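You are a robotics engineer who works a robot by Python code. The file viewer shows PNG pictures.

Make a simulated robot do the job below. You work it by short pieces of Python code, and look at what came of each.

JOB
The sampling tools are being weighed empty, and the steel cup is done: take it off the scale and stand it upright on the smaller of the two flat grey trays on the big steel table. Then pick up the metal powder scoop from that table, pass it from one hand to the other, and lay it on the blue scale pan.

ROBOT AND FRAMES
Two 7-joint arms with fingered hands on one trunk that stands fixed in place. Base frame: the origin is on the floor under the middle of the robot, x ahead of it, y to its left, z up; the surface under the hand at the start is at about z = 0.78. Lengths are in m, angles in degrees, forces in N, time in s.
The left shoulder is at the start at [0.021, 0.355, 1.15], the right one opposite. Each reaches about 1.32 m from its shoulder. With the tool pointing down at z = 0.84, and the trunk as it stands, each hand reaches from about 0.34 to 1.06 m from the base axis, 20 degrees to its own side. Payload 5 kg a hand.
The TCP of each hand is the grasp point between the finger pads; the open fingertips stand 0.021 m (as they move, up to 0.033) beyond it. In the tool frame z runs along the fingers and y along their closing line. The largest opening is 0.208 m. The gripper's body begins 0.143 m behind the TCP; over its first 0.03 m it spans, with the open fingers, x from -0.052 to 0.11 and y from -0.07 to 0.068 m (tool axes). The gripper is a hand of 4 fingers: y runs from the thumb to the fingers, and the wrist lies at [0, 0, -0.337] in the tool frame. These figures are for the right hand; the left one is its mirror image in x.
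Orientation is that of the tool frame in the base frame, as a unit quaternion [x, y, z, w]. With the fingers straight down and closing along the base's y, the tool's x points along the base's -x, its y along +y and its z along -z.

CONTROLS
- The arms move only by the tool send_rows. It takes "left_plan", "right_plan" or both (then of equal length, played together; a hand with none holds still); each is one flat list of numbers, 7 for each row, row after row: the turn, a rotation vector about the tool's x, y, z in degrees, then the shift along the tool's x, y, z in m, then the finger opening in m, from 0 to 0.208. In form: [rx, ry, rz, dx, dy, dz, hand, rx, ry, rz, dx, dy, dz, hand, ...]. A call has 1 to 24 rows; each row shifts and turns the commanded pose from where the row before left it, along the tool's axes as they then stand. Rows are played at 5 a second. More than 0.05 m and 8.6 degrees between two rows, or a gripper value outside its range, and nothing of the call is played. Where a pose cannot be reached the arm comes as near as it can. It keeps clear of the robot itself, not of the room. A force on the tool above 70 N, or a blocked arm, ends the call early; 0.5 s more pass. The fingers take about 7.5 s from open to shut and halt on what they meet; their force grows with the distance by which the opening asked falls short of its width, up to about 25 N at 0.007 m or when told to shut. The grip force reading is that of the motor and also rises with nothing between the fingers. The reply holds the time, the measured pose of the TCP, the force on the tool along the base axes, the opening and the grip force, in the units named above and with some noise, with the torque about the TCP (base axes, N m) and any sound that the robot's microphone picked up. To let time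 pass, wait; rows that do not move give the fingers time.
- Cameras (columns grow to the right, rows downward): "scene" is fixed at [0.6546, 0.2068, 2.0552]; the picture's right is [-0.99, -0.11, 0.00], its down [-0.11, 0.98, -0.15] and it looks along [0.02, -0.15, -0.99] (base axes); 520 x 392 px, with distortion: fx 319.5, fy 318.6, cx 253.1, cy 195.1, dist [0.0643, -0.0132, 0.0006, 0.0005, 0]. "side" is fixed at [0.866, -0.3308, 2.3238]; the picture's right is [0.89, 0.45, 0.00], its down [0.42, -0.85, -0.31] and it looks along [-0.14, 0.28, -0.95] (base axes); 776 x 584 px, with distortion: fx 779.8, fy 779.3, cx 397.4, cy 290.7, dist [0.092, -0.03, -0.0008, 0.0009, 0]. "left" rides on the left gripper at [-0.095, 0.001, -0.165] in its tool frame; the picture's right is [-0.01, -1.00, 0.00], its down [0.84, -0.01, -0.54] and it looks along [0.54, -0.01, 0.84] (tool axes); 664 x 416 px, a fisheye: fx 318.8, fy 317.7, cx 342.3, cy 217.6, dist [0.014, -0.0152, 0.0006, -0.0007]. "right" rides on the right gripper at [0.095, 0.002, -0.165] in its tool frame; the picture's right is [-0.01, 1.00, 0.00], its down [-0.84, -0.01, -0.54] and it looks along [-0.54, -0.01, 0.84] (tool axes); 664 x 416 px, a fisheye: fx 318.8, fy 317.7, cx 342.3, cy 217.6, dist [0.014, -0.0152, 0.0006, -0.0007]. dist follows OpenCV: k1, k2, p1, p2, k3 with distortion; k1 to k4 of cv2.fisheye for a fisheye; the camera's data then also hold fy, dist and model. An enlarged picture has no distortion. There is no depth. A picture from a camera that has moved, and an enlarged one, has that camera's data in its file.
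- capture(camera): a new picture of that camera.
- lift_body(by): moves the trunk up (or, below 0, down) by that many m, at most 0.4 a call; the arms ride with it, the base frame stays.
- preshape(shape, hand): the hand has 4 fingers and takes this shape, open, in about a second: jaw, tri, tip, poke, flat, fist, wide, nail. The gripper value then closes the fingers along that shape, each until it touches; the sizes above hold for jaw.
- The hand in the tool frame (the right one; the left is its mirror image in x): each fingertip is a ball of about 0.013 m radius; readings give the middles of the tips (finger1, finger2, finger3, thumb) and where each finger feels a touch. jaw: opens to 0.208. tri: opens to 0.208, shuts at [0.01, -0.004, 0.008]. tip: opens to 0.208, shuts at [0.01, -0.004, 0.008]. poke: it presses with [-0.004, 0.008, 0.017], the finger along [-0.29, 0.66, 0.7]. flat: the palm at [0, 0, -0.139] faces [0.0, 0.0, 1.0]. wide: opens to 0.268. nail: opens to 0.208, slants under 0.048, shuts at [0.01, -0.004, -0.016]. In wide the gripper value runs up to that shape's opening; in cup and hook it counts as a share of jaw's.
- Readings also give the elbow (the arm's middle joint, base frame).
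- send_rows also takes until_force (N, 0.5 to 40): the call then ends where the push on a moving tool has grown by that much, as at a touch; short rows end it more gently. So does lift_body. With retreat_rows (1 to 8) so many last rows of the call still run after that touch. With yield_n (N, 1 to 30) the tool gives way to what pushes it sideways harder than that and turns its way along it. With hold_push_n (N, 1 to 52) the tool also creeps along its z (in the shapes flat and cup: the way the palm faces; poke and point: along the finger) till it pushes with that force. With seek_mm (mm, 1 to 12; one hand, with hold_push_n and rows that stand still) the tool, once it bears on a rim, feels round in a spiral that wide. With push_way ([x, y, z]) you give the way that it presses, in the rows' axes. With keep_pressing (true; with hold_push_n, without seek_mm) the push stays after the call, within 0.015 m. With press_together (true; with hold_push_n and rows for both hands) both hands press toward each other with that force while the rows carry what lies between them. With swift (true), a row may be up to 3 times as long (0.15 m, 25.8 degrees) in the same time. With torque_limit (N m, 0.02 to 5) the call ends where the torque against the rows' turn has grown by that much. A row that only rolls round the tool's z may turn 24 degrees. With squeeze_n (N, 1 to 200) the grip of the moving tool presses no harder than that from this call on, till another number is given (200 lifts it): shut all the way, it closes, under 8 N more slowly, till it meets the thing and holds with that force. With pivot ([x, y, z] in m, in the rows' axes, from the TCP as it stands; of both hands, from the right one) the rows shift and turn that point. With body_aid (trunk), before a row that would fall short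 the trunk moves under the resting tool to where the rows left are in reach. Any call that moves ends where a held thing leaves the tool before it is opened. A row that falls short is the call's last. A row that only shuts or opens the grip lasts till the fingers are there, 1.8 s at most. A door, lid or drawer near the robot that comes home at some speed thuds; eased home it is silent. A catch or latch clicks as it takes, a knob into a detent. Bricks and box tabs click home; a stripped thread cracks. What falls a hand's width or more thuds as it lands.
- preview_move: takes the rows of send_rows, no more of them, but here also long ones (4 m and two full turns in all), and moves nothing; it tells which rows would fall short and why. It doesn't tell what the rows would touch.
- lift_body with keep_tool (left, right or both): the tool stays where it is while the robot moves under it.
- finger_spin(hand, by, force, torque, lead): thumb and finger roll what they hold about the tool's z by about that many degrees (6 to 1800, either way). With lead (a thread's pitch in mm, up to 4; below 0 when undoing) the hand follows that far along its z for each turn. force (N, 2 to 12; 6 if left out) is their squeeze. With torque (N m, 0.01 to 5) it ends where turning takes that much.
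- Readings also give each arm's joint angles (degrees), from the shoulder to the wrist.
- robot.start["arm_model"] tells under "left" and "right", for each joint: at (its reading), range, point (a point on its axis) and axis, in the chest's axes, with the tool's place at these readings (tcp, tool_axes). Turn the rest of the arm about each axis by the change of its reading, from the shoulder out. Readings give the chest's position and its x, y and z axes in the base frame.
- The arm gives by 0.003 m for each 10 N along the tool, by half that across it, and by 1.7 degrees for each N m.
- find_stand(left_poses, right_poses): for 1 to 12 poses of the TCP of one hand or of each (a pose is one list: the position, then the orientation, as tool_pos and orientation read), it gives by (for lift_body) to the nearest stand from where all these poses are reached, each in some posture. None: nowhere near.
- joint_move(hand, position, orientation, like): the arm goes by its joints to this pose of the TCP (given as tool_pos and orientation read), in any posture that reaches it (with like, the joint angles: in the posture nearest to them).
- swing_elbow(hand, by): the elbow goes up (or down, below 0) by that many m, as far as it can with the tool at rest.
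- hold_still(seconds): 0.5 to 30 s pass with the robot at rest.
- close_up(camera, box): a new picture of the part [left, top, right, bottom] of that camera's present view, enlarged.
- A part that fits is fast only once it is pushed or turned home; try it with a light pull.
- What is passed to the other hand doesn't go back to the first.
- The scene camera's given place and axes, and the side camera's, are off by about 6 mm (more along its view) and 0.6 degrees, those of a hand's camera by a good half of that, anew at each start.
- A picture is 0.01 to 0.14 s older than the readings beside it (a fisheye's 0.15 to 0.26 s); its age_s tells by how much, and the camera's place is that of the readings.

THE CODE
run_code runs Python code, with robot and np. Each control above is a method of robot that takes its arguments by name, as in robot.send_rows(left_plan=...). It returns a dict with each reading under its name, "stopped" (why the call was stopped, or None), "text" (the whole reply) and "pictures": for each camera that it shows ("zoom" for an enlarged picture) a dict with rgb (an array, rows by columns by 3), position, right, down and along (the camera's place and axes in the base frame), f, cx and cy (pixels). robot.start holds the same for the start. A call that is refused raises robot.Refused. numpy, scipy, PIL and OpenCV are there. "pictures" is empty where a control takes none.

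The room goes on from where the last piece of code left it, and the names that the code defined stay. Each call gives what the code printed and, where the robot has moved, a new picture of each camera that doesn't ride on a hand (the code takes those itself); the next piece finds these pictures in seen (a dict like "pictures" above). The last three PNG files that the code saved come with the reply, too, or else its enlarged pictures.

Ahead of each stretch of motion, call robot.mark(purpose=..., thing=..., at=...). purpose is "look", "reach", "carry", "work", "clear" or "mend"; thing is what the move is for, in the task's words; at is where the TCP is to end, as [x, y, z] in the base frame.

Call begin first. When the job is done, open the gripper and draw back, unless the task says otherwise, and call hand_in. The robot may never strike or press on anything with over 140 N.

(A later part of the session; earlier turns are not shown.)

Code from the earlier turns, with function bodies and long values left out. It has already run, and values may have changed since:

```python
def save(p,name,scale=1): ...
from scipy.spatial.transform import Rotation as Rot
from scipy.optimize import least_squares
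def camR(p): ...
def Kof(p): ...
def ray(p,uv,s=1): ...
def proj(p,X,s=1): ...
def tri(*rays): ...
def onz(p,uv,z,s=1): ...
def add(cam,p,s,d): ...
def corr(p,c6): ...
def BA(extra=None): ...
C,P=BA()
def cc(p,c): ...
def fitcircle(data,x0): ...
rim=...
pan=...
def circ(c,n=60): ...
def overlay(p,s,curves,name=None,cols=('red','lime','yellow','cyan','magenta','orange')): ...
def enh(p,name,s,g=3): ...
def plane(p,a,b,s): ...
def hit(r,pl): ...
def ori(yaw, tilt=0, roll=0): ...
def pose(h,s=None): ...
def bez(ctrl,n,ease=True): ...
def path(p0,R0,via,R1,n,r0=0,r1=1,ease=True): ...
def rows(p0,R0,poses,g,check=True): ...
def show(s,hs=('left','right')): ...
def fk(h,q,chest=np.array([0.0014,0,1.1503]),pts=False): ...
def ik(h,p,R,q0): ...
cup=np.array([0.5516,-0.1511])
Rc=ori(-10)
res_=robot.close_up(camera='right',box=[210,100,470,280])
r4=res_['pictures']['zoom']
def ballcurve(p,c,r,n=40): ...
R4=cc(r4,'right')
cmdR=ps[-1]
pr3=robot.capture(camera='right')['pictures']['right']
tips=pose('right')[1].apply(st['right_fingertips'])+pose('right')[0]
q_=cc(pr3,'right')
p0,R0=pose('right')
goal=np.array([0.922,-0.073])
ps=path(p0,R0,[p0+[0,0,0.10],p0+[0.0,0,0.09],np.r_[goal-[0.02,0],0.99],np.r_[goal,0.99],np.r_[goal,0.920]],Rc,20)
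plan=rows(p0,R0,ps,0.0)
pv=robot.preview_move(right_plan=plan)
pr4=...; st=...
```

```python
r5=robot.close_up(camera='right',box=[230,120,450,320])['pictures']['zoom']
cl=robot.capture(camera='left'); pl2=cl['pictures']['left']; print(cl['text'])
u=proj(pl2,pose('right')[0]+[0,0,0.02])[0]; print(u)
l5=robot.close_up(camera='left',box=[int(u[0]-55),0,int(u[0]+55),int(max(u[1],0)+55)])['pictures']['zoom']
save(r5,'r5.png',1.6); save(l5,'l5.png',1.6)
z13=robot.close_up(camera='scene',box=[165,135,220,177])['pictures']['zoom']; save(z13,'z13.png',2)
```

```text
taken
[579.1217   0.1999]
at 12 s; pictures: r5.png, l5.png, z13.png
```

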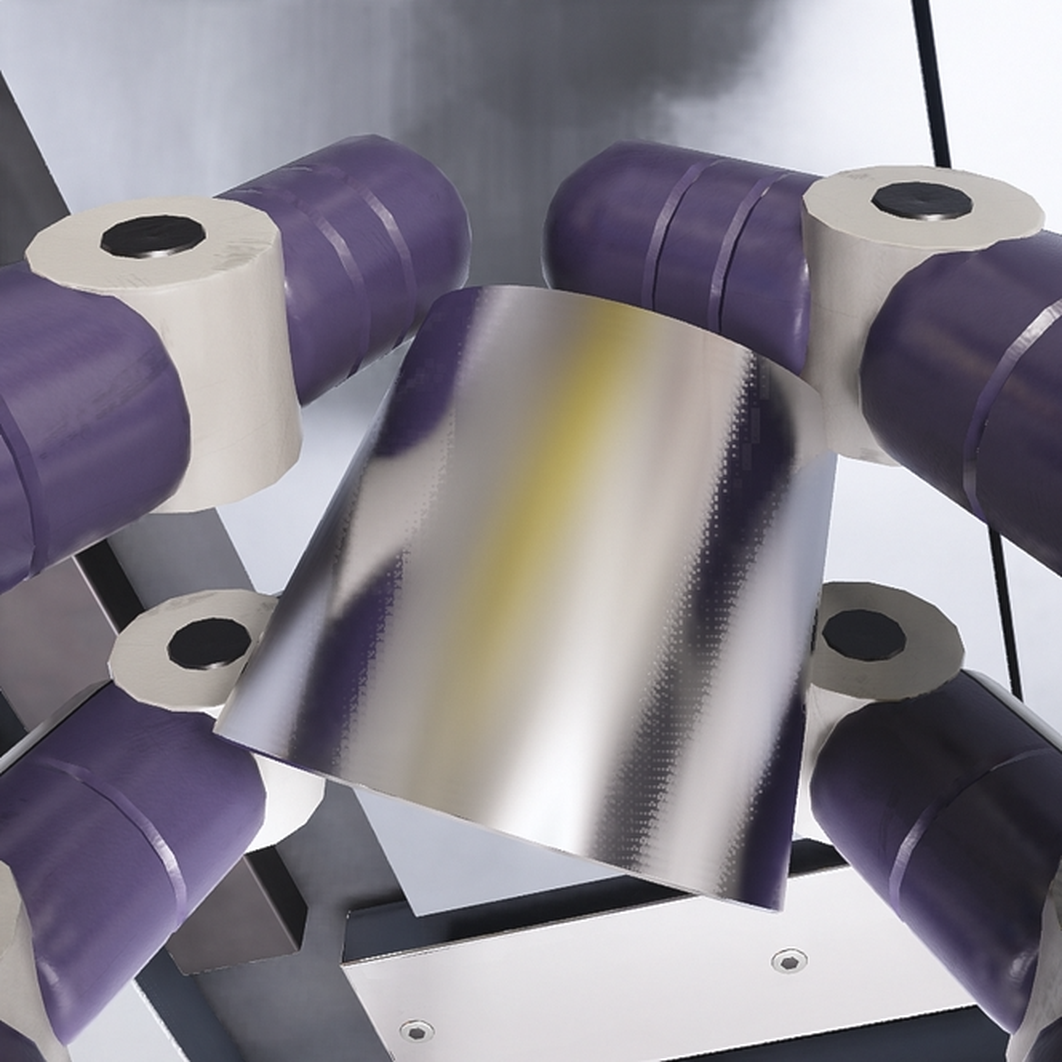

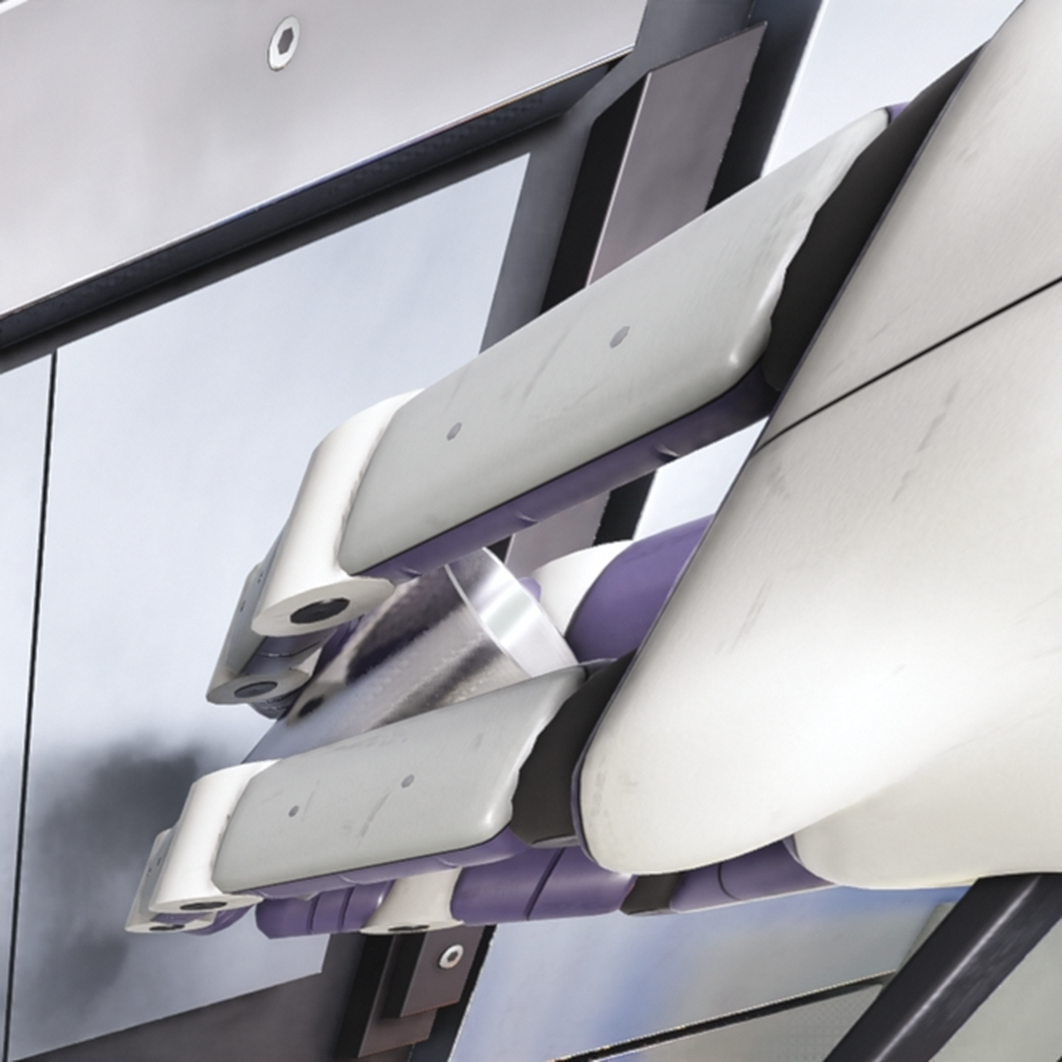

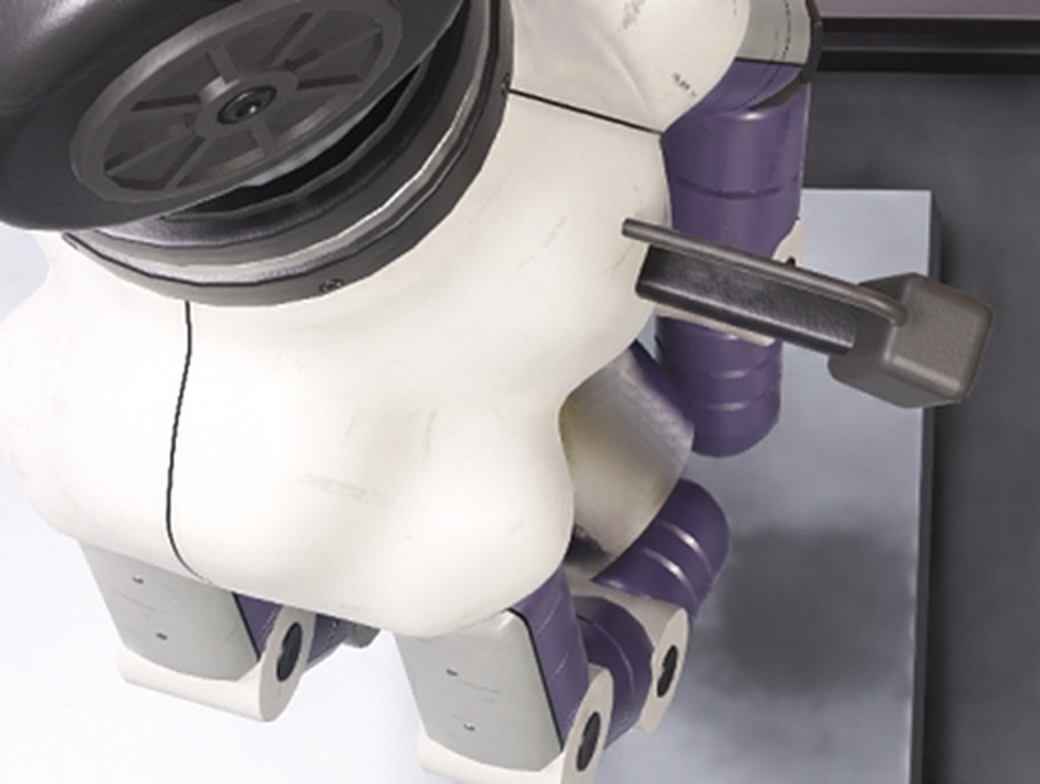

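```python
R5,L5,Z13=cc(r5,'right'),cc(l5,'left'),cc(z13,'scene')
pT,RT=pose('right')
def ring(c,ax,r,n=360):
    a=np.cross(ax,[0,1,0.01]);a/=np.linalg.norm(a);b=np.cross(ax,a);t=np.linspace(0,2*np.pi,n)
    return c+r*(np.outer(np.cos(t),a)+np.outer(np.sin(t),b))
def cupm(x,n=720,pT_=None,RT_=None):
    pT_=pT if pT_ is None else pT_; RT_=RT if RT_ is None else RT_
    ax=np.array([x[3],x[4],-1.]);ax/=np.linalg.norm(ax)
    return [pT_+RT_.apply(ring(x[:3],ax,0.0336,n)),pT_+RT_.apply(ring(x[:3]-ax*x[5],ax,x[6],n))],ax
dat=[(R5,1.6,0,[(214,733),(783,912),(350,783),(500,832),(660,883)],1),(R5,1.6,1,[(435,300),(490,286),(560,292),(640,310),(750,350),(815,392),(838,430)],1),
(L5,1.6,0,[(446,566),(470,610),(500,645),(530,675),(487,548),(530,595),(578,662)],0.3),(Z13,2,1,[(693,430),(680,480),(640,535),(600,572)],0.3)]
def res(x):
    cs,ax=cupm(x);r=[]
    for p,s,i,pts,w in dat:
        uv=proj(p,cs[i],s)
        for a in pts: r.append(w*np.min(np.linalg.norm(uv-a,axis=1)))
    r.append((x[5]-0.054)*1000)
    return r
s_=least_squares(res,[-0.025,-0.005,-0.045,-1.1,-0.3,0.054,0.027],x_scale=[.01,.01,.01,.3,.3,.01,.01]);xc=s_.x
cs,axT=cupm(xc,80);print(xc,s_.cost,'axis tool',axT,'tilt',np.degrees(np.arccos(-axT[2])),'base c',xc[:3]-axT*xc[5],'axis base',RT.apply(axT))
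tch=pT+RT.apply(st['right_touch'])
overlay(R5,1.6,cs+[tch],'o1.png');overlay(L5,1.2,cs,'o2.png')
for t in st['right_touch']:
    v=np.array(t)-xc[:3];h=v@axT;print('touch below rim',h,'radius',np.linalg.norm(v-h*axT),(v-h*axT)/np.linalg.norm(v-h*axT))
for t in st['right_fingertips']:
    v=np.array(t)-xc[:3];h=v@axT;print('tip below rim',h,'radius',np.linalg.norm(v-h*axT))
```

```text
[-0.0141 -0.0039 -0.0523 -0.9307 -0.43    0.0507  0.0251] 73.70952373329803 axis tool [-0.6499 -0.3002 -0.6982] tilt 45.714019780653295 base c [ 0.0188  0.0113 -0.0169] axis base [ 0.5839 -0.4063  0.7028]
touch below rim -0.05436439835240549 radius 0.02140328769208544 [-0.0709  0.9386 -0.3376]
touch below rim -0.030304883696789554 radius 0.040507661576826684 [-0.7476  0.0867  0.6585]
touch below rim 0.001218434182289846 radius 0.04068634733600545 [-0.3612 -0.6863  0.6313]
touch below rim -0.052860102906282326 radius 0.028632336264779793 [ 0.0684 -0.9381  0.3396]
tip below rim -0.07251320151945158 radius 0.008789280023863649
tip below rim -0.034616417122444364 radius 0.04969425341479921
tip below rim -0.02731941284075124 radius 0.05292661818483386
tip below rim -0.06441852692867982 radius 0.036877935147091666
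at 12 s; pictures: o1.png, o2.png
```

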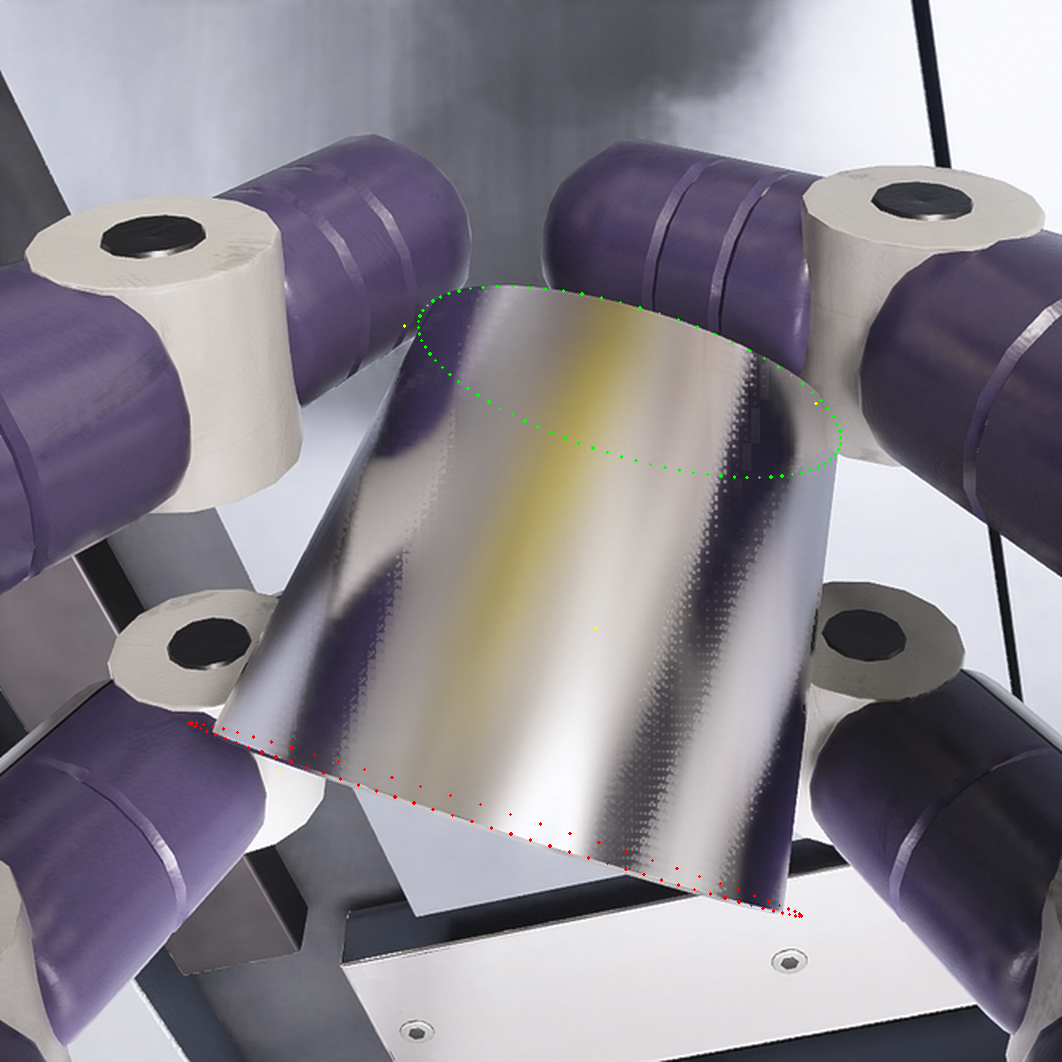

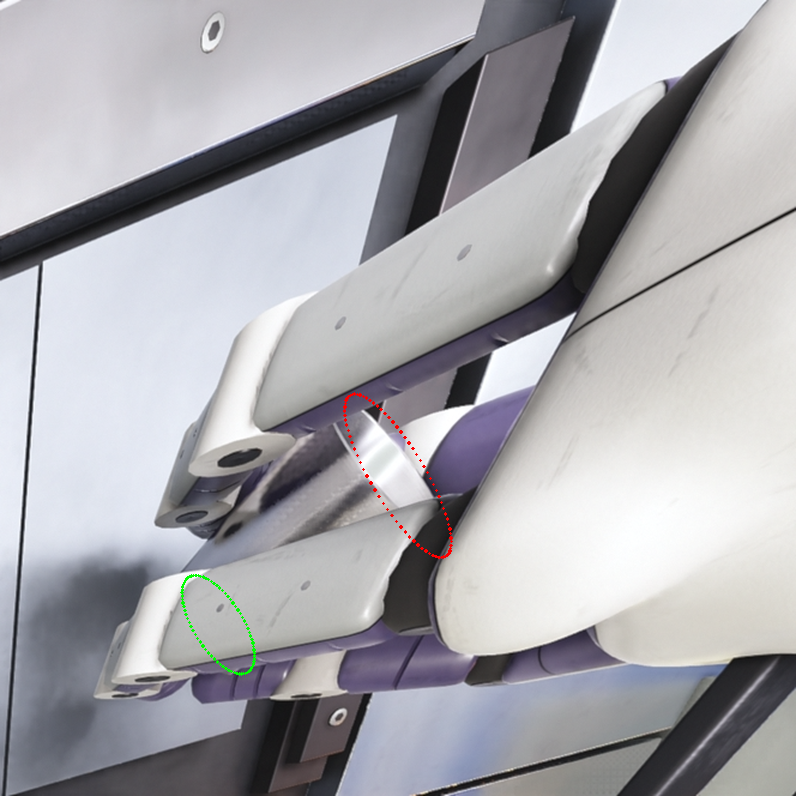

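```python
def res(x):
    cs,ax=cupm(x);r=[]
    for p,s,i,pts,w in dat:
        uv=proj(p,cs[i],s)
        for a in pts: r.append(w*np.min(np.linalg.norm(uv-a,axis=1)))
    uv=proj(R5,cs[0],1.6); e=np.array([783-214,912-733.]);e/=np.linalg.norm(e);t=(uv-[214,733])@e
    r+=[3*t.min(),3*(t.max()-np.hypot(569,179))]
    r.append((x[5]-0.054)*1000)
    return r
s_=least_squares(res,xc+[-.005,0,.005,0,0,.003,.002],x_scale=[.01,.01,.01,.3,.3,.01,.01]);xc=s_.x
cs,axT=cupm(xc,80);print(xc,s_.cost,'axis tool',axT,'tilt',np.degrees(np.arccos(-axT[2])),'base c',xc[:3]-axT*xc[5],'axis base',RT.apply(axT))
overlay(L5,1.2,cs,'o2.png');overlay(Z13,1.6,cs,'o3.png')
for t in st['right_touch']:
    v=np.array(t)-xc[:3];h=v@axT;print('touch below rim',h,'radius',np.linalg.norm(v-h*axT),(v-h*axT)/np.linalg.norm(v-h*axT))
# finger joints from front/rear pairs
q_=cc(pr4,'right'); camT=dict(q_); camT['position']=RT.inv().apply(q_['position']-pT)
for k in('right','down','along'): camT[k]=RT.inv().apply(q_[k])
print(camT['position'])
def jt(a,b,s):
    o,d=ray(camT,b,s); return tri(ray(camT,a,s),(o+[0.058,0,0],d))
print('open DIP',jt((929,274),(883,424),1.7),jt((220,285),(275,430),1.7))
print('.09 DIP',jt((983,308),(941,489),2),jt((407,321),(424,495),2))
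print('.03 DIP',jt((888,299),(855,485),2),jt((487,313),(504,488),2))
print('.03 PIP',jt((1050,392),(968,600),2),jt((290,406),(396,605),2))
def onx(uv,x,s):
    o,d=ray(camT,uv,s);return o+d*(x-o[0])/d[0]
for nm,uv,s in (('open',(984,357),1.7),('.09',(1124,409),2),('.03',(1050,392),2),('now',(1019,387),2)): print('PIP',nm,onx(uv,0.046,s))
for uv,x in (((847,298),.045),((820,485),-.013),((540,489),-.013),((515,313),.045)): print('DIP now',onx(uv,x,2))
```

```text
[-0.0222 -0.004  -0.0445 -0.9345 -0.4222  0.0546  0.0267] 132.50804222433626 axis tool [-0.6525 -0.2948 -0.6982] tilt 45.72035806013574 base c [ 0.0134  0.0121 -0.0064] axis base [ 0.5874 -0.4013  0.7027]
touch below rim -0.054072589401895674 radius 0.026203910204195522 [ 0.2527  0.7839 -0.5671]
touch below rim -0.030027212486303204 radius 0.029405844896947766 [-0.7512  0.1302  0.6471]
touch below rim 0.0012828433938800064 radius 0.033736639948524126 [-0.1945 -0.8253  0.5302]
touch below rim -0.05283324850139165 radius 0.028356222346439353 [ 0.3502 -0.9343  0.0672]
[ 0.0959  0.0022 -0.1636]
open DIP (array([ 0.0432,  0.1087, -0.0285]), [0.0002, 0.0002]) (array([ 0.0426, -0.1098, -0.0294]), [0.0008, 0.0008])
.09 DIP (array([ 0.0421,  0.0782, -0.0205]), [0.0, 0.0]) (array([ 0.0369, -0.0765, -0.014 ]), [0.0039, 0.0039])
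.03 DIP (array([ 0.0425,  0.0519, -0.0183]), [0.0005, 0.0005]) (array([ 0.036 , -0.0529, -0.0093]), [0.0021, 0.0021])
.03 PIP (array([ 0.044 ,  0.0704, -0.0679]), [0.0011, 0.0011]) (array([ 0.0453, -0.0697, -0.0711]), [0.003, 0.003])
PIP open [ 0.046   0.0888 -0.082 ]
PIP .09 [ 0.046   0.0827 -0.0781]
PIP .03 [ 0.046   0.0686 -0.0723]
PIP now [ 0.046   0.0625 -0.0706]
DIP now [ 0.045   0.0399 -0.0254]
DIP now [-0.013  0.04  -0.021]
DIP now [-0.013  -0.0398 -0.0219]
DIP now [ 0.045  -0.0359 -0.0331]
at 12 s; pictures: o2.png, o3.png
```

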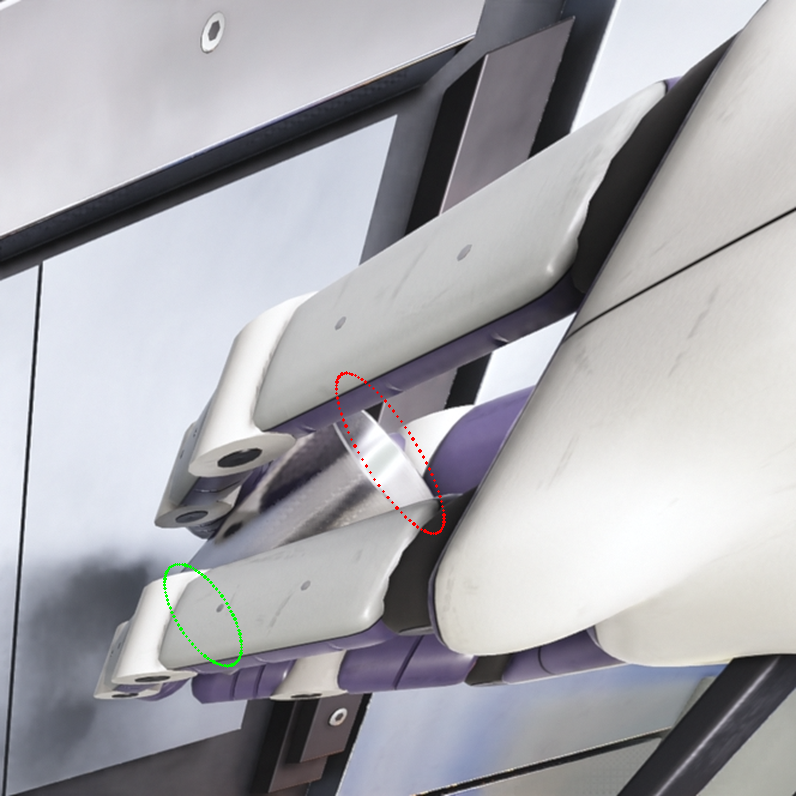

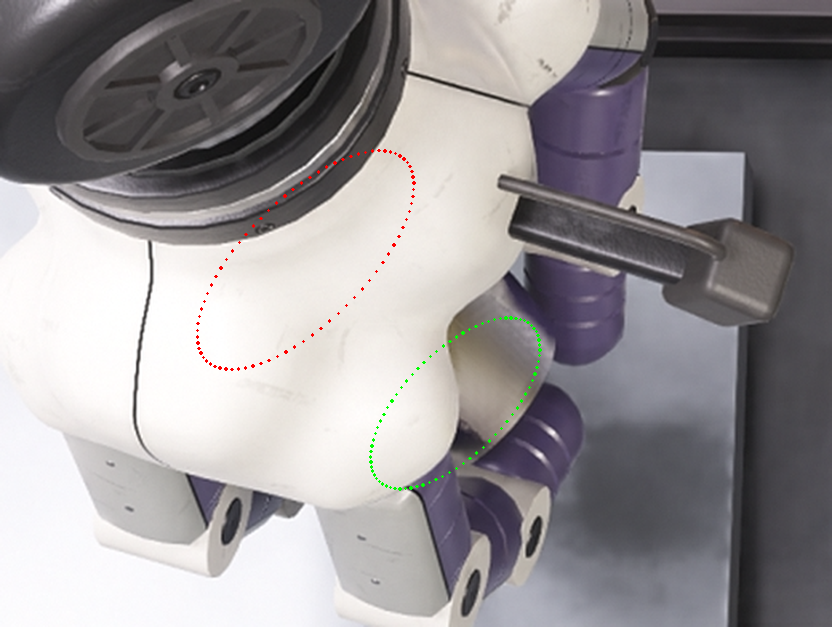

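```python
import time
def simulate(cases,T=2.6,dt=2.5e-4):
    N=len(cases); rng=np.random.default_rng(0)
    up=np.array([c['up'] for c in cases]); mu=np.array([c['mu'] for c in cases]); hc=np.array([c['hc'] for c in cases])
    H,rb,rt,m=0.0546,0.0267,0.0336,0.055; It,Ia=4.2e-5,4.5e-5
    a=np.tile(axT,(N,1))+rng.normal(0,0.03,(N,3));a/=np.linalg.norm(a,axis=1)[:,None]
    x=(xc[:3]-axT*H/2)+a*(hc-H/2)[:,None]+[0.002,0,-0.002]; v=np.zeros((N,3));w=np.zeros((N,3))
    fx=np.array([.029,-.029,-.029,.029]);sg=np.array([1,1,-1,-1.]);y0=np.array([.0125,.0125,.013,.019])
    def fing(t):
        y=np.maximum(y0,0.0125+0.014*max(0,t-0.15));z=0.004+0.004*min(1,t/0.4)
        tip=np.stack([fx,sg*y,np.full(4,z)],1);dip=np.stack([fx,sg*(y+0.026),np.full(4,z-0.026)],1);pip=np.stack([fx,sg*(0.0625+.48*(y-.0125)),np.full(4,-.072)],1)
        u=np.linspace(0,1,9)[None,:,None]
        return np.concatenate([tip[:,None]*(1-u)+dip[:,None]*u,dip[:,None]*(1-u[:,1:4])+pip[:,None]*u[:,1:4]],1)
    tipsall=np.concatenate([fing(t)[:,0] for t in (0.5,T)]); 
    rel=np.zeros((N,4+14,3)); ang=np.linspace(0,2*np.pi,7)[:-1]; idx=np.arange(N)[:,None]; vmax=np.zeros(N); tmax=np.zeros(N)
    k=3000.;cd=4.
    for i in range(int(T/dt)):
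        t=i*dt
        F=fing(t);Fv=(fing(t+dt)-F)/dt
        floor=(up@F[:,0].T).min(1)-0.013-0.0015; fvel=((up@(F[:,0]+Fv[:,0]*dt).T).min(1)-0.0145-floor)/dt
        d=F[None]-x[:,None,None];h=np.einsum('nfsk,nk->nfs',d,a);rv=d-h[...,None]*a[:,None,None];r=np.sqrt((rv**2).sum(-1))+1e-9;h=h+hc[:,None,None]
        u=np.clip(((r-rb)*(rt-rb)+h*H)/((rt-rb)**2+H*H),0,1);cr=rb+u*(rt-rb);ch=u*H
        b=(h<0)&(r<rb);cr=np.where(b,r,cr);ch=np.where(b,0,ch);b=(h>H)&(r<rt);cr=np.where(b,r,cr);ch=np.where(b,H,ch)
        dist=np.hypot(r-cr,h-ch)+1e-9;j=dist.argmin(2);ff=np.arange(4)[None]
        g=lambda A:A[idx,ff,j]
        n=-((g(r)-g(cr))[...,None]*g(rv)/g(r)[...,None]+(g(h)-g(ch))[...,None]*a[:,None])/g(dist)[...,None]
        pen=0.0125-g(dist);cp=g(d)+n*g(dist)[...,None];ov=Fv[ff,j]
        e1=np.cross(a,[0,1,0.]);e1/=np.linalg.norm(e1,axis=1)[:,None];e2=np.cross(a,e1)
        dn=-(up-(up*a).sum(1)[:,None]*a);dn/=np.maximum(np.linalg.norm(dn,axis=1),0.03)[:,None]
        rr=np.concatenate([np.cos(ang)[None,:,None]*e1[:,None]+np.sin(ang)[None,:,None]*e2[:,None],dn[:,None]],1)
        pp=np.concatenate([rr*rb-(a*hc[:,None])[:,None],rr*rt+(a*(H-hc)[:,None])[:,None]],1)
        pen2=floor[:,None]-np.einsum('npk,nk->np',pp+x[:,None],up)
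        cp=np.concatenate([cp,pp],1);pen=np.concatenate([pen,pen2],1);n=np.concatenate([n,np.repeat(up[:,None],14,1)],1);ov=np.concatenate([ov,np.repeat((up*fvel[:,None])[:,None],14,1)],1)
        vc=v[:,None]+np.cross(w[:,None],cp)-ov;vn=(vc*n).sum(-1);vt=vc-vn[...,None]*n
        kk=k*min(1,0.05+t/0.1)
        fn=np.where(pen>0,np.maximum(0,kk*pen-cd*vn),0)
        rel=rel+vt*dt;rel-=(rel*n).sum(-1)[...,None]*n;ft=-k*rel-2*vt
        mus=np.concatenate([np.repeat(mu[:,None],4,1),np.full((N,14),0.5)],1)
        sc=np.minimum(1,mus*fn/(np.linalg.norm(ft,axis=-1)+1e-12));ft*=sc[...,None];rel=np.where(sc[...,None]<1,-ft/k,rel)
        f=fn[...,None]*n+ft
        v+=dt*(f.sum(1)/m-9.81*up);w+=dt*np.cross(cp,f).sum(1)/It
        if t<0.12: v*=0.97;w*=0.97
        x+=v*dt;a+=np.cross(w,a)*dt;a/=np.linalg.norm(a,axis=1)[:,None]
        vmax=np.maximum(vmax,np.linalg.norm(v,axis=1));tl=np.degrees(np.arccos(np.clip((a*up).sum(1),-1,1)));tmax=np.maximum(tmax,tl)
    return tl,tmax,vmax,x
cases=[]
for al in (0,10,20,30,40):
  for be in (0,10):
    for mu_ in (0.25,0.5,1.0):
      for hc_ in (0.021,0.027):
        A,B=np.radians([al,be]);cases.append(dict(al=al,be=be,mu=mu_,hc=hc_,up=np.array([-np.sin(A)*np.cos(B),-np.sin(B),-np.cos(A)*np.cos(B)])))
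t0=time.time();tl,tm,vm,xf=simulate(cases,T=2.8,dt=4e-4);print(time.time()-t0)
for i in range(0,len(cases),6): print(cases[i]['al'],cases[i]['be'],'end',tl[i:i+6].round(),'max',tm[i:i+6].round(),'v',vm[i:i+6].round(2),xf[i:i+6].mean(0))
```

```text
6.227563381195068
0 0 end [ 0. 26. 30. 83. 83. 83.] max [46. 46. 48. 83. 83. 83.] v [0.19 0.18 0.16 0.22 0.16 0.19] [-0.0027  0.0064 -0.007 ]
0 10 end [34. 83. 35. 83. 83. 83.] max [45. 83. 47. 83. 84. 88.] v [0.16 0.23 0.24 0.28 0.3  0.28] [ 0.001   0.0065 -0.0006]
10 0 end [22. 32. 33. 83. 83. 83.] max [38. 44. 46. 83. 84. 83.] v [0.19 0.15 0.2  0.26 0.26 0.23] [-0.0017  0.0076 -0.0035]
10 10 end [34. 83. 83. 83. 83. 83.] max [43. 83. 83. 83. 84. 90.] v [0.18 0.23 0.21 0.33 0.37 0.4 ] [0.0005 0.0042 0.0052]
20 0 end [30. 30. 30. 23. 83. 83.] max [42. 43. 42. 37. 83. 83.] v [0.16 0.16 0.16 0.22 0.35 0.2 ] [ 0.0052  0.0072 -0.0022]
20 10 end [32. 83. 83. 83. 83. 83.] max [41. 83. 83. 83. 84. 90.] v [0.19 0.25 0.29 0.38 0.45 0.43] [0.0025 0.0027 0.0099]
30 0 end [29. 30. 29. 30. 32. 31.] max [43. 44. 43. 46. 53. 51.] v [0.16 0.18 0.1  0.27 0.12 0.11] [ 0.0118  0.0107 -0.0046]
30 10 end [83. 83. 83. 83. 83. 83.] max [83. 83. 83. 83. 84. 83.] v [0.18 0.29 0.33 0.29 0.41 0.26] [-0.0009 -0.0005  0.018 ]
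40 0 end [32. 83. 30. 30. 32. 83.] max [48. 84. 46. 46. 49. 83.] v [0.17 0.34 0.24 0.2  0.12 0.22] [ 0.03    0.014  -0.0156]
40 10 end [83. 83. 83. 83. 83. 83.] max [83. 84. 83. 84. 83. 84.] v [0.27 0.37 0.21 0.36 0.27 0.47] [ 0.0547  0.0576 -0.0352]
at 12 s; pictures: none, as the robot has not moved
```

```python
def simulate(cases,T=2.6,dt=4e-4,seed=0,rate=0.014):
    N=len(cases); rng=np.random.default_rng(seed)
    up=np.array([c['up'] for c in cases]); mu=np.array([c['mu'] for c in cases]); hc=rng.uniform(0.021,0.028,N)
    hv=np.array([c['hv'] for c in cases],float); hv-=(hv*up).sum(1)[:,None]*up
    gap=rng.uniform(0.0005,0.003,N); mf=rng.uniform(0.3,1.0,N)
    H,rb,rt,m=0.0546,0.0267,0.0336,0.055; It=4.2e-5
    a=np.tile(axT,(N,1))+rng.normal(0,0.03,(N,3));a/=np.linalg.norm(a,axis=1)[:,None]
    x=(xc[:3]-axT*H/2)+a*(hc-H/2)[:,None]+[0.001,0,-0.0015]+rng.normal(0,0.001,(N,3)); v=np.zeros((N,3));w=np.zeros((N,3))
    fx=np.array([.029,-.029,-.029,.029]);sg=np.array([1,1,-1,-1.]);y0=np.array([.0125,.0125,.013,.019])
    def fing(t):
        y=np.minimum(0.075,np.maximum(y0,0.0125+rate*max(0,t-0.15)));z=0.004+0.004*min(1,t/0.4)
        tip=np.stack([fx,sg*y,np.full(4,z)],1);dip=np.stack([fx,sg*(y+0.026),np.full(4,z-0.026)],1);pip=np.stack([fx,sg*(0.0625+.48*(y-.0125)),np.full(4,-.072)],1)
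        u=np.linspace(0,1,9)[None,:,None]
        return np.concatenate([tip[:,None]*(1-u)+dip[:,None]*u,dip[:,None]*(1-u[:,1:4])+pip[:,None]*u[:,1:4]],1)
    rel=np.zeros((N,4+14,3)); ang=np.linspace(0,2*np.pi,7)[:-1]; idx=np.arange(N)[:,None]; vmax=np.zeros(N); tmax=np.zeros(N)
    k=3000.;cd=4.;hist=[]
    for i in range(int(T/dt)):
        t=i*dt
        F=fing(t);Fv=(fing(t+dt)-F)/dt
        floor=(up@F[:,0].T).min(1)-0.013-gap; fvel=((up@(F[:,0]+Fv[:,0]*dt).T).min(1)-0.013-gap-floor)/dt
        d=F[None]-x[:,None,None];h=np.einsum('nfsk,nk->nfs',d,a);r=np.sqrt(np.maximum((d**2).sum(-1)-h*h,0))+1e-9;h=h+hc[:,None,None]
        u=np.clip(((r-rb)*(rt-rb)+h*H)/((rt-rb)**2+H*H),0,1);cr=rb+u*(rt-rb);ch=u*H
        b=(h<0)&(r<rb);cr=np.where(b,r,cr);ch=np.where(b,0,ch);b=(h>H)&(r<rt);cr=np.where(b,r,cr);ch=np.where(b,H,ch)
        dist=np.hypot(r-cr,h-ch)+1e-9;j=dist.argmin(2);ff=np.arange(4)[None]
        g=lambda A:A[idx,ff,j]
        gd,gr,gh,gdist=g(d),g(r),g(h),g(dist);rv=gd-(gh-hc[:,None])[...,None]*a[:,None]
        n=-((gr-g(cr))[...,None]*rv/gr[...,None]+(gh-g(ch))[...,None]*a[:,None])/gdist[...,None]
        pen=0.0125-gdist;cp=gd+n*gdist[...,None];ov=Fv[ff,j]
        e1=np.cross(a,[0,1,0.]);e1/=np.linalg.norm(e1,axis=1)[:,None];e2=np.cross(a,e1)
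        dn=-(up-(up*a).sum(1)[:,None]*a);dn/=np.maximum(np.linalg.norm(dn,axis=1),0.03)[:,None]
        rr=np.concatenate([np.cos(ang)[None,:,None]*e1[:,None]+np.sin(ang)[None,:,None]*e2[:,None],dn[:,None]],1)
        pp=np.concatenate([rr*rb-(a*hc[:,None])[:,None],rr*rt+(a*(H-hc)[:,None])[:,None]],1)
        pen2=floor[:,None]-np.einsum('npk,nk->np',pp+x[:,None],up)
        fv=up*fvel[:,None]-hv*(t>0.15)
        cp=np.concatenate([cp,pp],1);pen=np.concatenate([pen,pen2],1);n=np.concatenate([n,np.repeat(up[:,None],14,1)],1);ov=np.concatenate([ov,np.repeat(fv[:,None],14,1)],1)
        vc=v[:,None]+np.cross(w[:,None],cp)-ov;vn=(vc*n).sum(-1);vt=vc-vn[...,None]*n
        kk=k*min(1,0.05+t/0.1)
        fn=np.where(pen>0,np.maximum(0,kk*pen-cd*vn),0)
        rel=rel+vt*dt;rel-=(rel*n).sum(-1)[...,None]*n;ft=-k*rel-2*vt
        mus=np.concatenate([np.repeat(mu[:,None],4,1),np.repeat(mf[:,None],14,1)],1)
        sc=np.minimum(1,mus*fn/(np.linalg.norm(ft,axis=-1)+1e-12));ft*=sc[...,None];rel=np.where(sc[...,None]<1,-ft/k,rel)
        f=fn[...,None]*n+ft
        v+=dt*(f.sum(1)/m-9.81*up);w+=dt*np.cross(cp,f).sum(1)/It
        if t<0.12: v*=0.97;w*=0.97
        x+=v*dt;a+=np.cross(w,a)*dt;a/=np.linalg.norm(a,axis=1)[:,None]
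        vmax=np.maximum(vmax,np.linalg.norm(v,axis=1));tl=np.degrees(np.arccos(np.clip((a*up).sum(1),-1,1)));tmax=np.maximum(tmax,tl)
        if i%500==0: hist.append(tl)
    return tl,tmax,vmax,x,np.array(hist)
def upv(al,be):
    A,B=np.radians([al,be]);return np.array([-np.sin(A)*np.cos(B),-np.sin(B),-np.cos(A)*np.cos(B)])
cases=[dict(al=al,be=be,mu=mu_,up=upv(al,be),hv=[0,vy,0]) for al in (10,20,30,40) for be in (-20,-10,-3) for vy in (0,0.014) for mu_ in (0.25,0.5,0.8,1.0,1.5)]
t0=time.time();tl,tm,vm,xf,hist=simulate(cases,T=4.4);print(time.time()-t0)
for i in range(0,len(cases),5): print(cases[i]['al'],cases[i]['be'],cases[i]['hv'][1],'end',tl[i:i+5].round(),'max',tm[i:i+5].round(),'v',vm[i:i+5].max().round(2),xf[i:i+5].mean(0))
```

```text
12.785657167434692
10 -20 0 end [83.  0.  0.  0.  0.] max [83. 50. 51. 51. 65.] v 0.21 [ 0.0105 -0.0114  0.0234]
10 -20 0.014 end [33. 83. 27. 31.  0.] max [52. 83. 52. 49. 68.] v 0.3 [ 0.0083 -0.0271  0.0082]
10 -10 0 end [ 0.  0.  0.  0. 83.] max [ 43.  43.  49.  45. 100.] v 0.3 [ 0.0063 -0.0065  0.0132]
10 -10 0.014 end [27. 29.  0.  0. 83.] max [ 44.  47.  45.  45. 100.] v 0.32 [-0.003  -0.025   0.0076]
10 -3 0 end [ 0.  0. 83.  0. 83.] max [40. 39. 83. 42. 94.] v 0.26 [-0.0013  0.0091  0.0067]
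10 -3 0.014 end [ 0.  0.  0. 83. 83.] max [38. 41. 42. 83. 94.] v 0.3 [-0.0225 -0.0107  0.0074]
20 -20 0 end [83. 83.  0.  0.  0.] max [83. 83. 46. 46. 68.] v 0.3 [ 0.0085 -0.0037  0.0282]
20 -20 0.014 end [83. 83. 83. 30.  0.] max [83. 83. 83. 46. 70.] v 0.28 [ 0.0059 -0.0218  0.0189]
20 -10 0 end [ 0.  0.  0.  0. 83.] max [ 37.  38.  42.  53. 103.] v 0.44 [ 0.0113 -0.0113  0.0148]
20 -10 0.014 end [48. 25. 35.  0.  0.] max [54. 38. 39. 55. 60.] v 0.27 [ 0.0069 -0.0317  0.0065]
20 -3 0 end [ 0.  0. 83. 83. 83.] max [47. 45. 83. 83. 97.] v 0.35 [0.0104 0.0062 0.0057]
20 -3 0.014 end [ 0.  0. 83. 83. 83.] max [47. 45. 86. 83. 96.] v 0.34 [-0.0008 -0.0178  0.0099]
30 -20 0 end [83. 83.  0.  0. 83.] max [83. 83. 42. 43. 89.] v 0.36 [ 0.019  -0.0131  0.0236]
30 -20 0.014 end [83. 28. 83. 31. 83.] max [ 83.  42.  83.  44. 104.] v 0.51 [-0.0118 -0.0135  0.0364]
30 -10 0 end [83. 83.  0.  0. 83.] max [ 83.  84.  54.  38. 100.] v 0.38 [ 0.0056 -0.0001  0.0204]
30 -10 0.014 end [83.  0.  0.  0. 83.] max [83. 55. 56. 56. 96.] v 0.45 [ 0.0036 -0.0178  0.0185]
30 -3 0 end [ 0.  0. 83.  0. 83.] max [47. 46. 83. 50. 83.] v 0.36 [-0.0071  0.0096  0.019 ]
30 -3 0.014 end [77. 83. 35. 78. 83.] max [78. 83. 45. 78. 91.] v 0.41 [-0.0046 -0.0368  0.0099]
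40 -20 0 end [83. 83.  0. 83. 83.] max [84. 92. 42. 95. 90.] v 0.7 [-0.0349  0.0664  0.1081]
40 -20 0.014 end [83. 83. 83. 83. 83.] max [87. 83. 94. 85. 85.] v 0.78 [0.0182 0.1266 0.0913]
40 -10 0 end [83.  0. 83.  0. 83.] max [84. 34. 84. 43. 84.] v 0.37 [0.0288 0.0584 0.0207]
40 -10 0.014 end [83. 33. 83. 83. 83.] max [84. 37. 84. 83. 86.] v 0.38 [0.0195 0.0414 0.021 ]
40 -3 0 end [83. 83. 83.  0. 83.] max [84. 84. 83. 50. 83.] v 0.34 [ 0.0467  0.0591 -0.0149]
40 -3 0.014 end [83. 83. 79.  0. 83.] max [84. 84. 80. 52. 86.] v 0.45 [ 0.0494  0.0372 -0.02  ]
at 12 s; pictures: none, as the robot has not moved
```

```python
mus_=(0.2,0.35,0.5,0.7,0.9,1.1,1.3,1.6)
cases=[dict(al=al,be=be,mu=mu_,up=upv(al,be),hv=[vx,vy,0]) for al in (0,8,16,24) for be in (-14,-8,-2) for vx,vy in ((0,0),(0.007,0),(0.007,0.007),(0.014,0.005)) for mu_ in mus_]
t0=time.time();tl,tm,vm,xf,hist=simulate(cases,T=4.0,seed=1);print(time.time()-t0)
n=len(mus_)
for i in range(0,len(cases),n): print(cases[i]['al'],cases[i]['be'],cases[i]['hv'][:2],'ok',(tl[i:i+n]<45).sum(),'end',tl[i:i+n].round(),'max',tm[i:i+n].round(),'v',vm[i:i+n].max().round(2))
```

```text
30.130390882492065
0 -14 [0, 0] ok 5 end [ 0.  0.  0. 83.  0.  0. 83. 83.] max [ 53.  55.  54.  83.  55.  55.  83. 104.] v 0.29
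0 -14 [0.007, 0] ok 6 end [ 0.  0.  0.  0.  0.  0. 83. 83.] max [ 52.  53.  54.  54.  56.  57.  83. 102.] v 0.27
0 -14 [0.007, 0.007] ok 6 end [ 0.  0.  0.  0. 83.  0.  0. 83.] max [52. 55. 54. 56. 83. 55. 56. 83.] v 0.27
0 -14 [0.014, 0.005] ok 5 end [ 0.  0.  0.  0.  0. 83. 83. 66.] max [54. 53. 55. 52. 53. 83. 83. 67.] v 0.25
0 -8 [0, 0] ok 4 end [ 0.  0. 83. 83.  0.  0. 83. 83.] max [48. 51. 83. 83. 50. 53. 83. 97.] v 0.29
0 -8 [0.007, 0] ok 5 end [ 0.  0. 83.  0.  0.  0. 83. 83.] max [49. 50. 83. 50. 50. 54. 83. 96.] v 0.26
0 -8 [0.007, 0.007] ok 4 end [ 0.  0. 83. 83.  0. 83.  0. 83.] max [49. 50. 83. 83. 53. 83. 56. 95.] v 0.28
0 -8 [0.014, 0.005] ok 5 end [ 0.  0. 83.  0.  0.  0. 70. 83.] max [53. 49. 83. 52. 51. 53. 70. 98.] v 0.31
0 -2 [0, 0] ok 4 end [ 0.  0.  0. 83. 83. 83. 21. 83.] max [48. 48. 48. 83. 83. 84. 50. 90.] v 0.24
0 -2 [0.007, 0] ok 5 end [ 0.  0.  0.  0.  0. 83. 83. 83.] max [49. 47. 50. 50. 49. 83. 83. 91.] v 0.25
0 -2 [0.007, 0.007] ok 5 end [ 0.  0.  0.  0.  0. 71. 83. 83.] max [49. 48. 48. 51. 51. 71. 91. 88.] v 0.36
0 -2 [0.014, 0.005] ok 5 end [ 0.  0.  0.  0.  0. 83. 83. 83.] max [48. 47. 49. 50. 50. 83. 90. 89.] v 0.23
8 -14 [0, 0] ok 7 end [ 0.  0.  0.  0.  0.  0.  0. 83.] max [ 47.  47.  49.  49.  49.  50.  54. 104.] v 0.37
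8 -14 [0.007, 0] ok 8 end [0. 0. 0. 0. 0. 0. 0. 0.] max [46. 46. 46. 49. 51. 51. 49. 61.] v 0.34
8 -14 [0.007, 0.007] ok 7 end [ 0.  0.  0.  0.  0.  0.  0. 83.] max [ 47.  48.  50.  49.  49.  50.  61. 105.] v 0.3
8 -14 [0.014, 0.005] ok 7 end [ 0.  0.  0.  0.  0.  0.  0. 83.] max [ 46.  50.  48.  46.  50.  48.  68. 105.] v 0.32
8 -8 [0, 0] ok 7 end [ 0.  0.  0.  0.  0.  0.  0. 83.] max [43. 44. 45. 48. 46. 48. 46. 99.] v 0.29
8 -8 [0.007, 0] ok 7 end [ 0.  0.  0.  0.  0.  0.  0. 83.] max [43. 46. 46. 46. 46. 46. 62. 98.] v 0.31
8 -8 [0.007, 0.007] ok 7 end [ 0.  0.  0.  0.  0.  0.  0. 83.] max [40. 48. 44. 49. 47. 46. 55. 85.] v 0.35
8 -8 [0.014, 0.005] ok 7 end [ 0.  0.  0.  0.  0.  0.  0. 83.] max [ 42.  45.  44.  49.  44.  46.  56. 100.] v 0.3
8 -2 [0, 0] ok 5 end [ 0.  0.  0.  0. 83. 21. 83. 83.] max [40. 42. 43. 46. 83. 49. 83. 94.] v 0.28
8 -2 [0.007, 0] ok 5 end [ 0.  0.  0.  0.  0. 83. 83. 83.] max [39. 42. 43. 42. 44. 83. 92. 91.] v 0.3
8 -2 [0.007, 0.007] ok 5 end [ 0.  0.  0.  0. 83. 83.  0. 83.] max [41. 40. 43. 45. 83. 83. 49. 92.] v 0.27
8 -2 [0.014, 0.005] ok 5 end [ 0.  0.  0.  0.  0. 67. 83. 83.] max [40. 41. 44. 48. 44. 67. 95. 94.] v 0.28
16 -14 [0, 0] ok 5 end [83.  0.  0.  0.  0.  0. 83. 83.] max [ 83.  42.  39.  44.  44.  44.  83. 108.] v 0.33
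16 -14 [0.007, 0] ok 7 end [ 0.  0.  0.  0.  0.  0.  0. 83.] max [ 40.  40.  41.  41.  53.  46.  51. 105.] v 0.37
16 -14 [0.007, 0.007] ok 7 end [ 9. 19.  2.  0.  0.  0.  0. 83.] max [ 42.  41.  42.  42.  44.  47.  52. 104.] v 0.36
16 -14 [0.014, 0.005] ok 7 end [ 0.  0.  0.  0.  0.  0.  0. 83.] max [ 43.  43.  42.  40.  44.  54.  58. 105.] v 0.32
16 -8 [0, 0] ok 5 end [ 0.  0.  0. 83.  0.  0. 83. 83.] max [37. 38. 39. 83. 42. 54. 84. 99.] v 0.3
16 -8 [0.007, 0] ok 6 end [ 0.  0.  0.  0.  0. 72.  0. 83.] max [38. 39. 52. 53. 56. 72. 54. 97.] v 0.34
16 -8 [0.007, 0.007] ok 6 end [ 0.  0.  0.  0.  0.  0. 83. 83.] max [ 37.  39.  39.  43.  53.  56.  98. 101.] v 0.38
16 -8 [0.014, 0.005] ok 6 end [ 0.  0.  0.  0.  0.  0. 83. 83.] max [40. 37. 41. 50. 52. 56. 83. 98.] v 0.37
16 -2 [0, 0] ok 3 end [ 0.  0.  0. 83. 83. 83. 83. 83.] max [29. 45. 38. 83. 85. 83. 94. 93.] v 0.35
16 -2 [0.007, 0] ok 3 end [ 0.  0.  0. 83. 83. 83. 83. 83.] max [46. 45. 45. 83. 84. 83. 95. 95.] v 0.36
16 -2 [0.007, 0.007] ok 4 end [ 0.  0.  0.  0. 61. 83. 83. 83.] max [45. 39. 45. 49. 61. 86. 87. 94.] v 0.34
16 -2 [0.014, 0.005] ok 3 end [ 0.  0.  0. 83. 83. 83. 83. 83.] max [34. 45. 45. 83. 84. 83. 93. 94.] v 0.37
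24 -14 [0, 0] ok 5 end [83. 83.  0.  0.  0.  0.  0. 83.] max [ 83.  83.  38.  39.  40.  41.  61. 104.] v 0.41
24 -14 [0.007, 0] ok 5 end [83. 83.  0.  0.  0.  0.  0. 83.] max [ 83.  83.  38.  40.  38.  40.  57. 103.] v 0.4
24 -14 [0.007, 0.007] ok 5 end [83. 83.  0.  0. 18.  0.  0. 83.] max [ 83.  83.  43.  39.  37.  56.  58. 103.] v 0.42
24 -14 [0.014, 0.005] ok 6 end [83.  0.  0.  0.  0.  0.  0. 83.] max [ 83.  44.  39.  40.  39.  59.  62. 104.] v 0.35
24 -8 [0, 0] ok 5 end [ 0.  0. 83.  0.  0. 83.  0. 83.] max [34. 51. 83. 51. 40. 83. 58. 98.] v 0.32
24 -8 [0.007, 0] ok 6 end [83.  0.  0.  0.  0. 83.  0.  0.] max [83. 50. 53. 52. 52. 83. 62. 58.] v 0.43
24 -8 [0.007, 0.007] ok 4 end [83. 83.  0.  0.  0.  0. 83. 83.] max [83. 83. 53. 52. 51. 56. 83. 98.] v 0.33
24 -8 [0.014, 0.005] ok 5 end [83.  0.  0.  0.  0.  0. 83. 83.] max [ 83.  52.  52.  52.  51.  55.  84. 100.] v 0.37
24 -2 [0, 0] ok 4 end [ 0.  0.  0.  0. 83. 83. 83. 83.] max [45. 45. 44. 45. 83. 83. 93. 92.] v 0.42
24 -2 [0.007, 0] ok 5 end [ 0.  0.  0.  0.  0. 83. 83. 83.] max [45. 45. 45. 46. 50. 84. 92. 83.] v 0.36
24 -2 [0.007, 0.007] ok 4 end [ 0.  0.  0.  0. 83. 83. 83. 83.] max [45. 45. 44. 45. 83. 83. 83. 94.] v 0.35
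24 -2 [0.014, 0.005] ok 4 end [ 0.  0.  0.  0. 83. 83. 83. 83.] max [45. 46. 45. 45. 83. 84. 84. 83.] v 0.32
at 12 s; pictures: none, as the robot has not moved
```

```python
def align(R,u):
    a=R.apply(u);ax=np.cross(a,[0,0,1.]);s=np.linalg.norm(ax)
    return Rot.from_rotvec(ax/s*np.arctan2(s,a[2]))*R
U=upv(12,-13); Rrel=align(Rc,U)
low=(np.array(st['right_fingertips'])@U).min()-0.013
cupl=(ring(xc[:3]-axT*xc[5],axT,xc[6])@U).min()
print(low,cupl,np.degrees(np.arccos(axT@U)))
p0,R0=pose('right'); tgt=np.array([0.935,-0.062,0.868-low+0.008]);print(tgt)
ps=path(p0,R0,[tgt+[0,0,0.012],tgt],Rrel,8,r1=0.85); ps.append(ps[-1])
robot.mark(purpose='mend',thing='steel cup',at=[0.935,-0.062,float(tgt[2]-0.007)])
st=robot.send_rows(right_plan=rows(p0,R0,ps,0.0)); show(st,['right'])
r6=robot.close_up(camera='right',box=[140,30,470,340])['pictures']['zoom']
pT,RT=pose('right');R6=cc(r6,'right')
overlay(R6,1.8,cupm(xc,80)[0]+[np.array([P[k] for k in P])],'o1.png')
```

```text
-0.028520672769440272 -0.012162930027879151 43.006824361255156
[ 0.935  -0.062   0.9045]
t 14.4 stopped None
right {'tool_pos': [0.9364, -0.0619, 0.9051], 'orientation': [0.085, 0.985, 0.106, 0.11], 'force': [0.5, 0.3, -1.2], 'moment': [0.01, -0.03, 0.0], 'grip_width': 0.0095, 'finger_force': 4.5, 'shape': 'jaw', 'fingertips': [[0.0296, 0.0112, 0.0058], [-0.0292, 0.0118, 0.0073], [-0.0293, -0.012, 0.0065], [0.0302, -0.0159, 0.0073]], 'touch': [[0.02, 0.0313, -0.0225], None, None, None], 'joint angles': [97.4, 15.3, -93.8, 64.0, 94.3, -74.1, -31.4], 'elbow': [0.5167, -0.4527, 1.2124]}
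chest position [0.0015, -0.0002, 1.1491]
at 14 s; pictures: scene, side, o1.png
```

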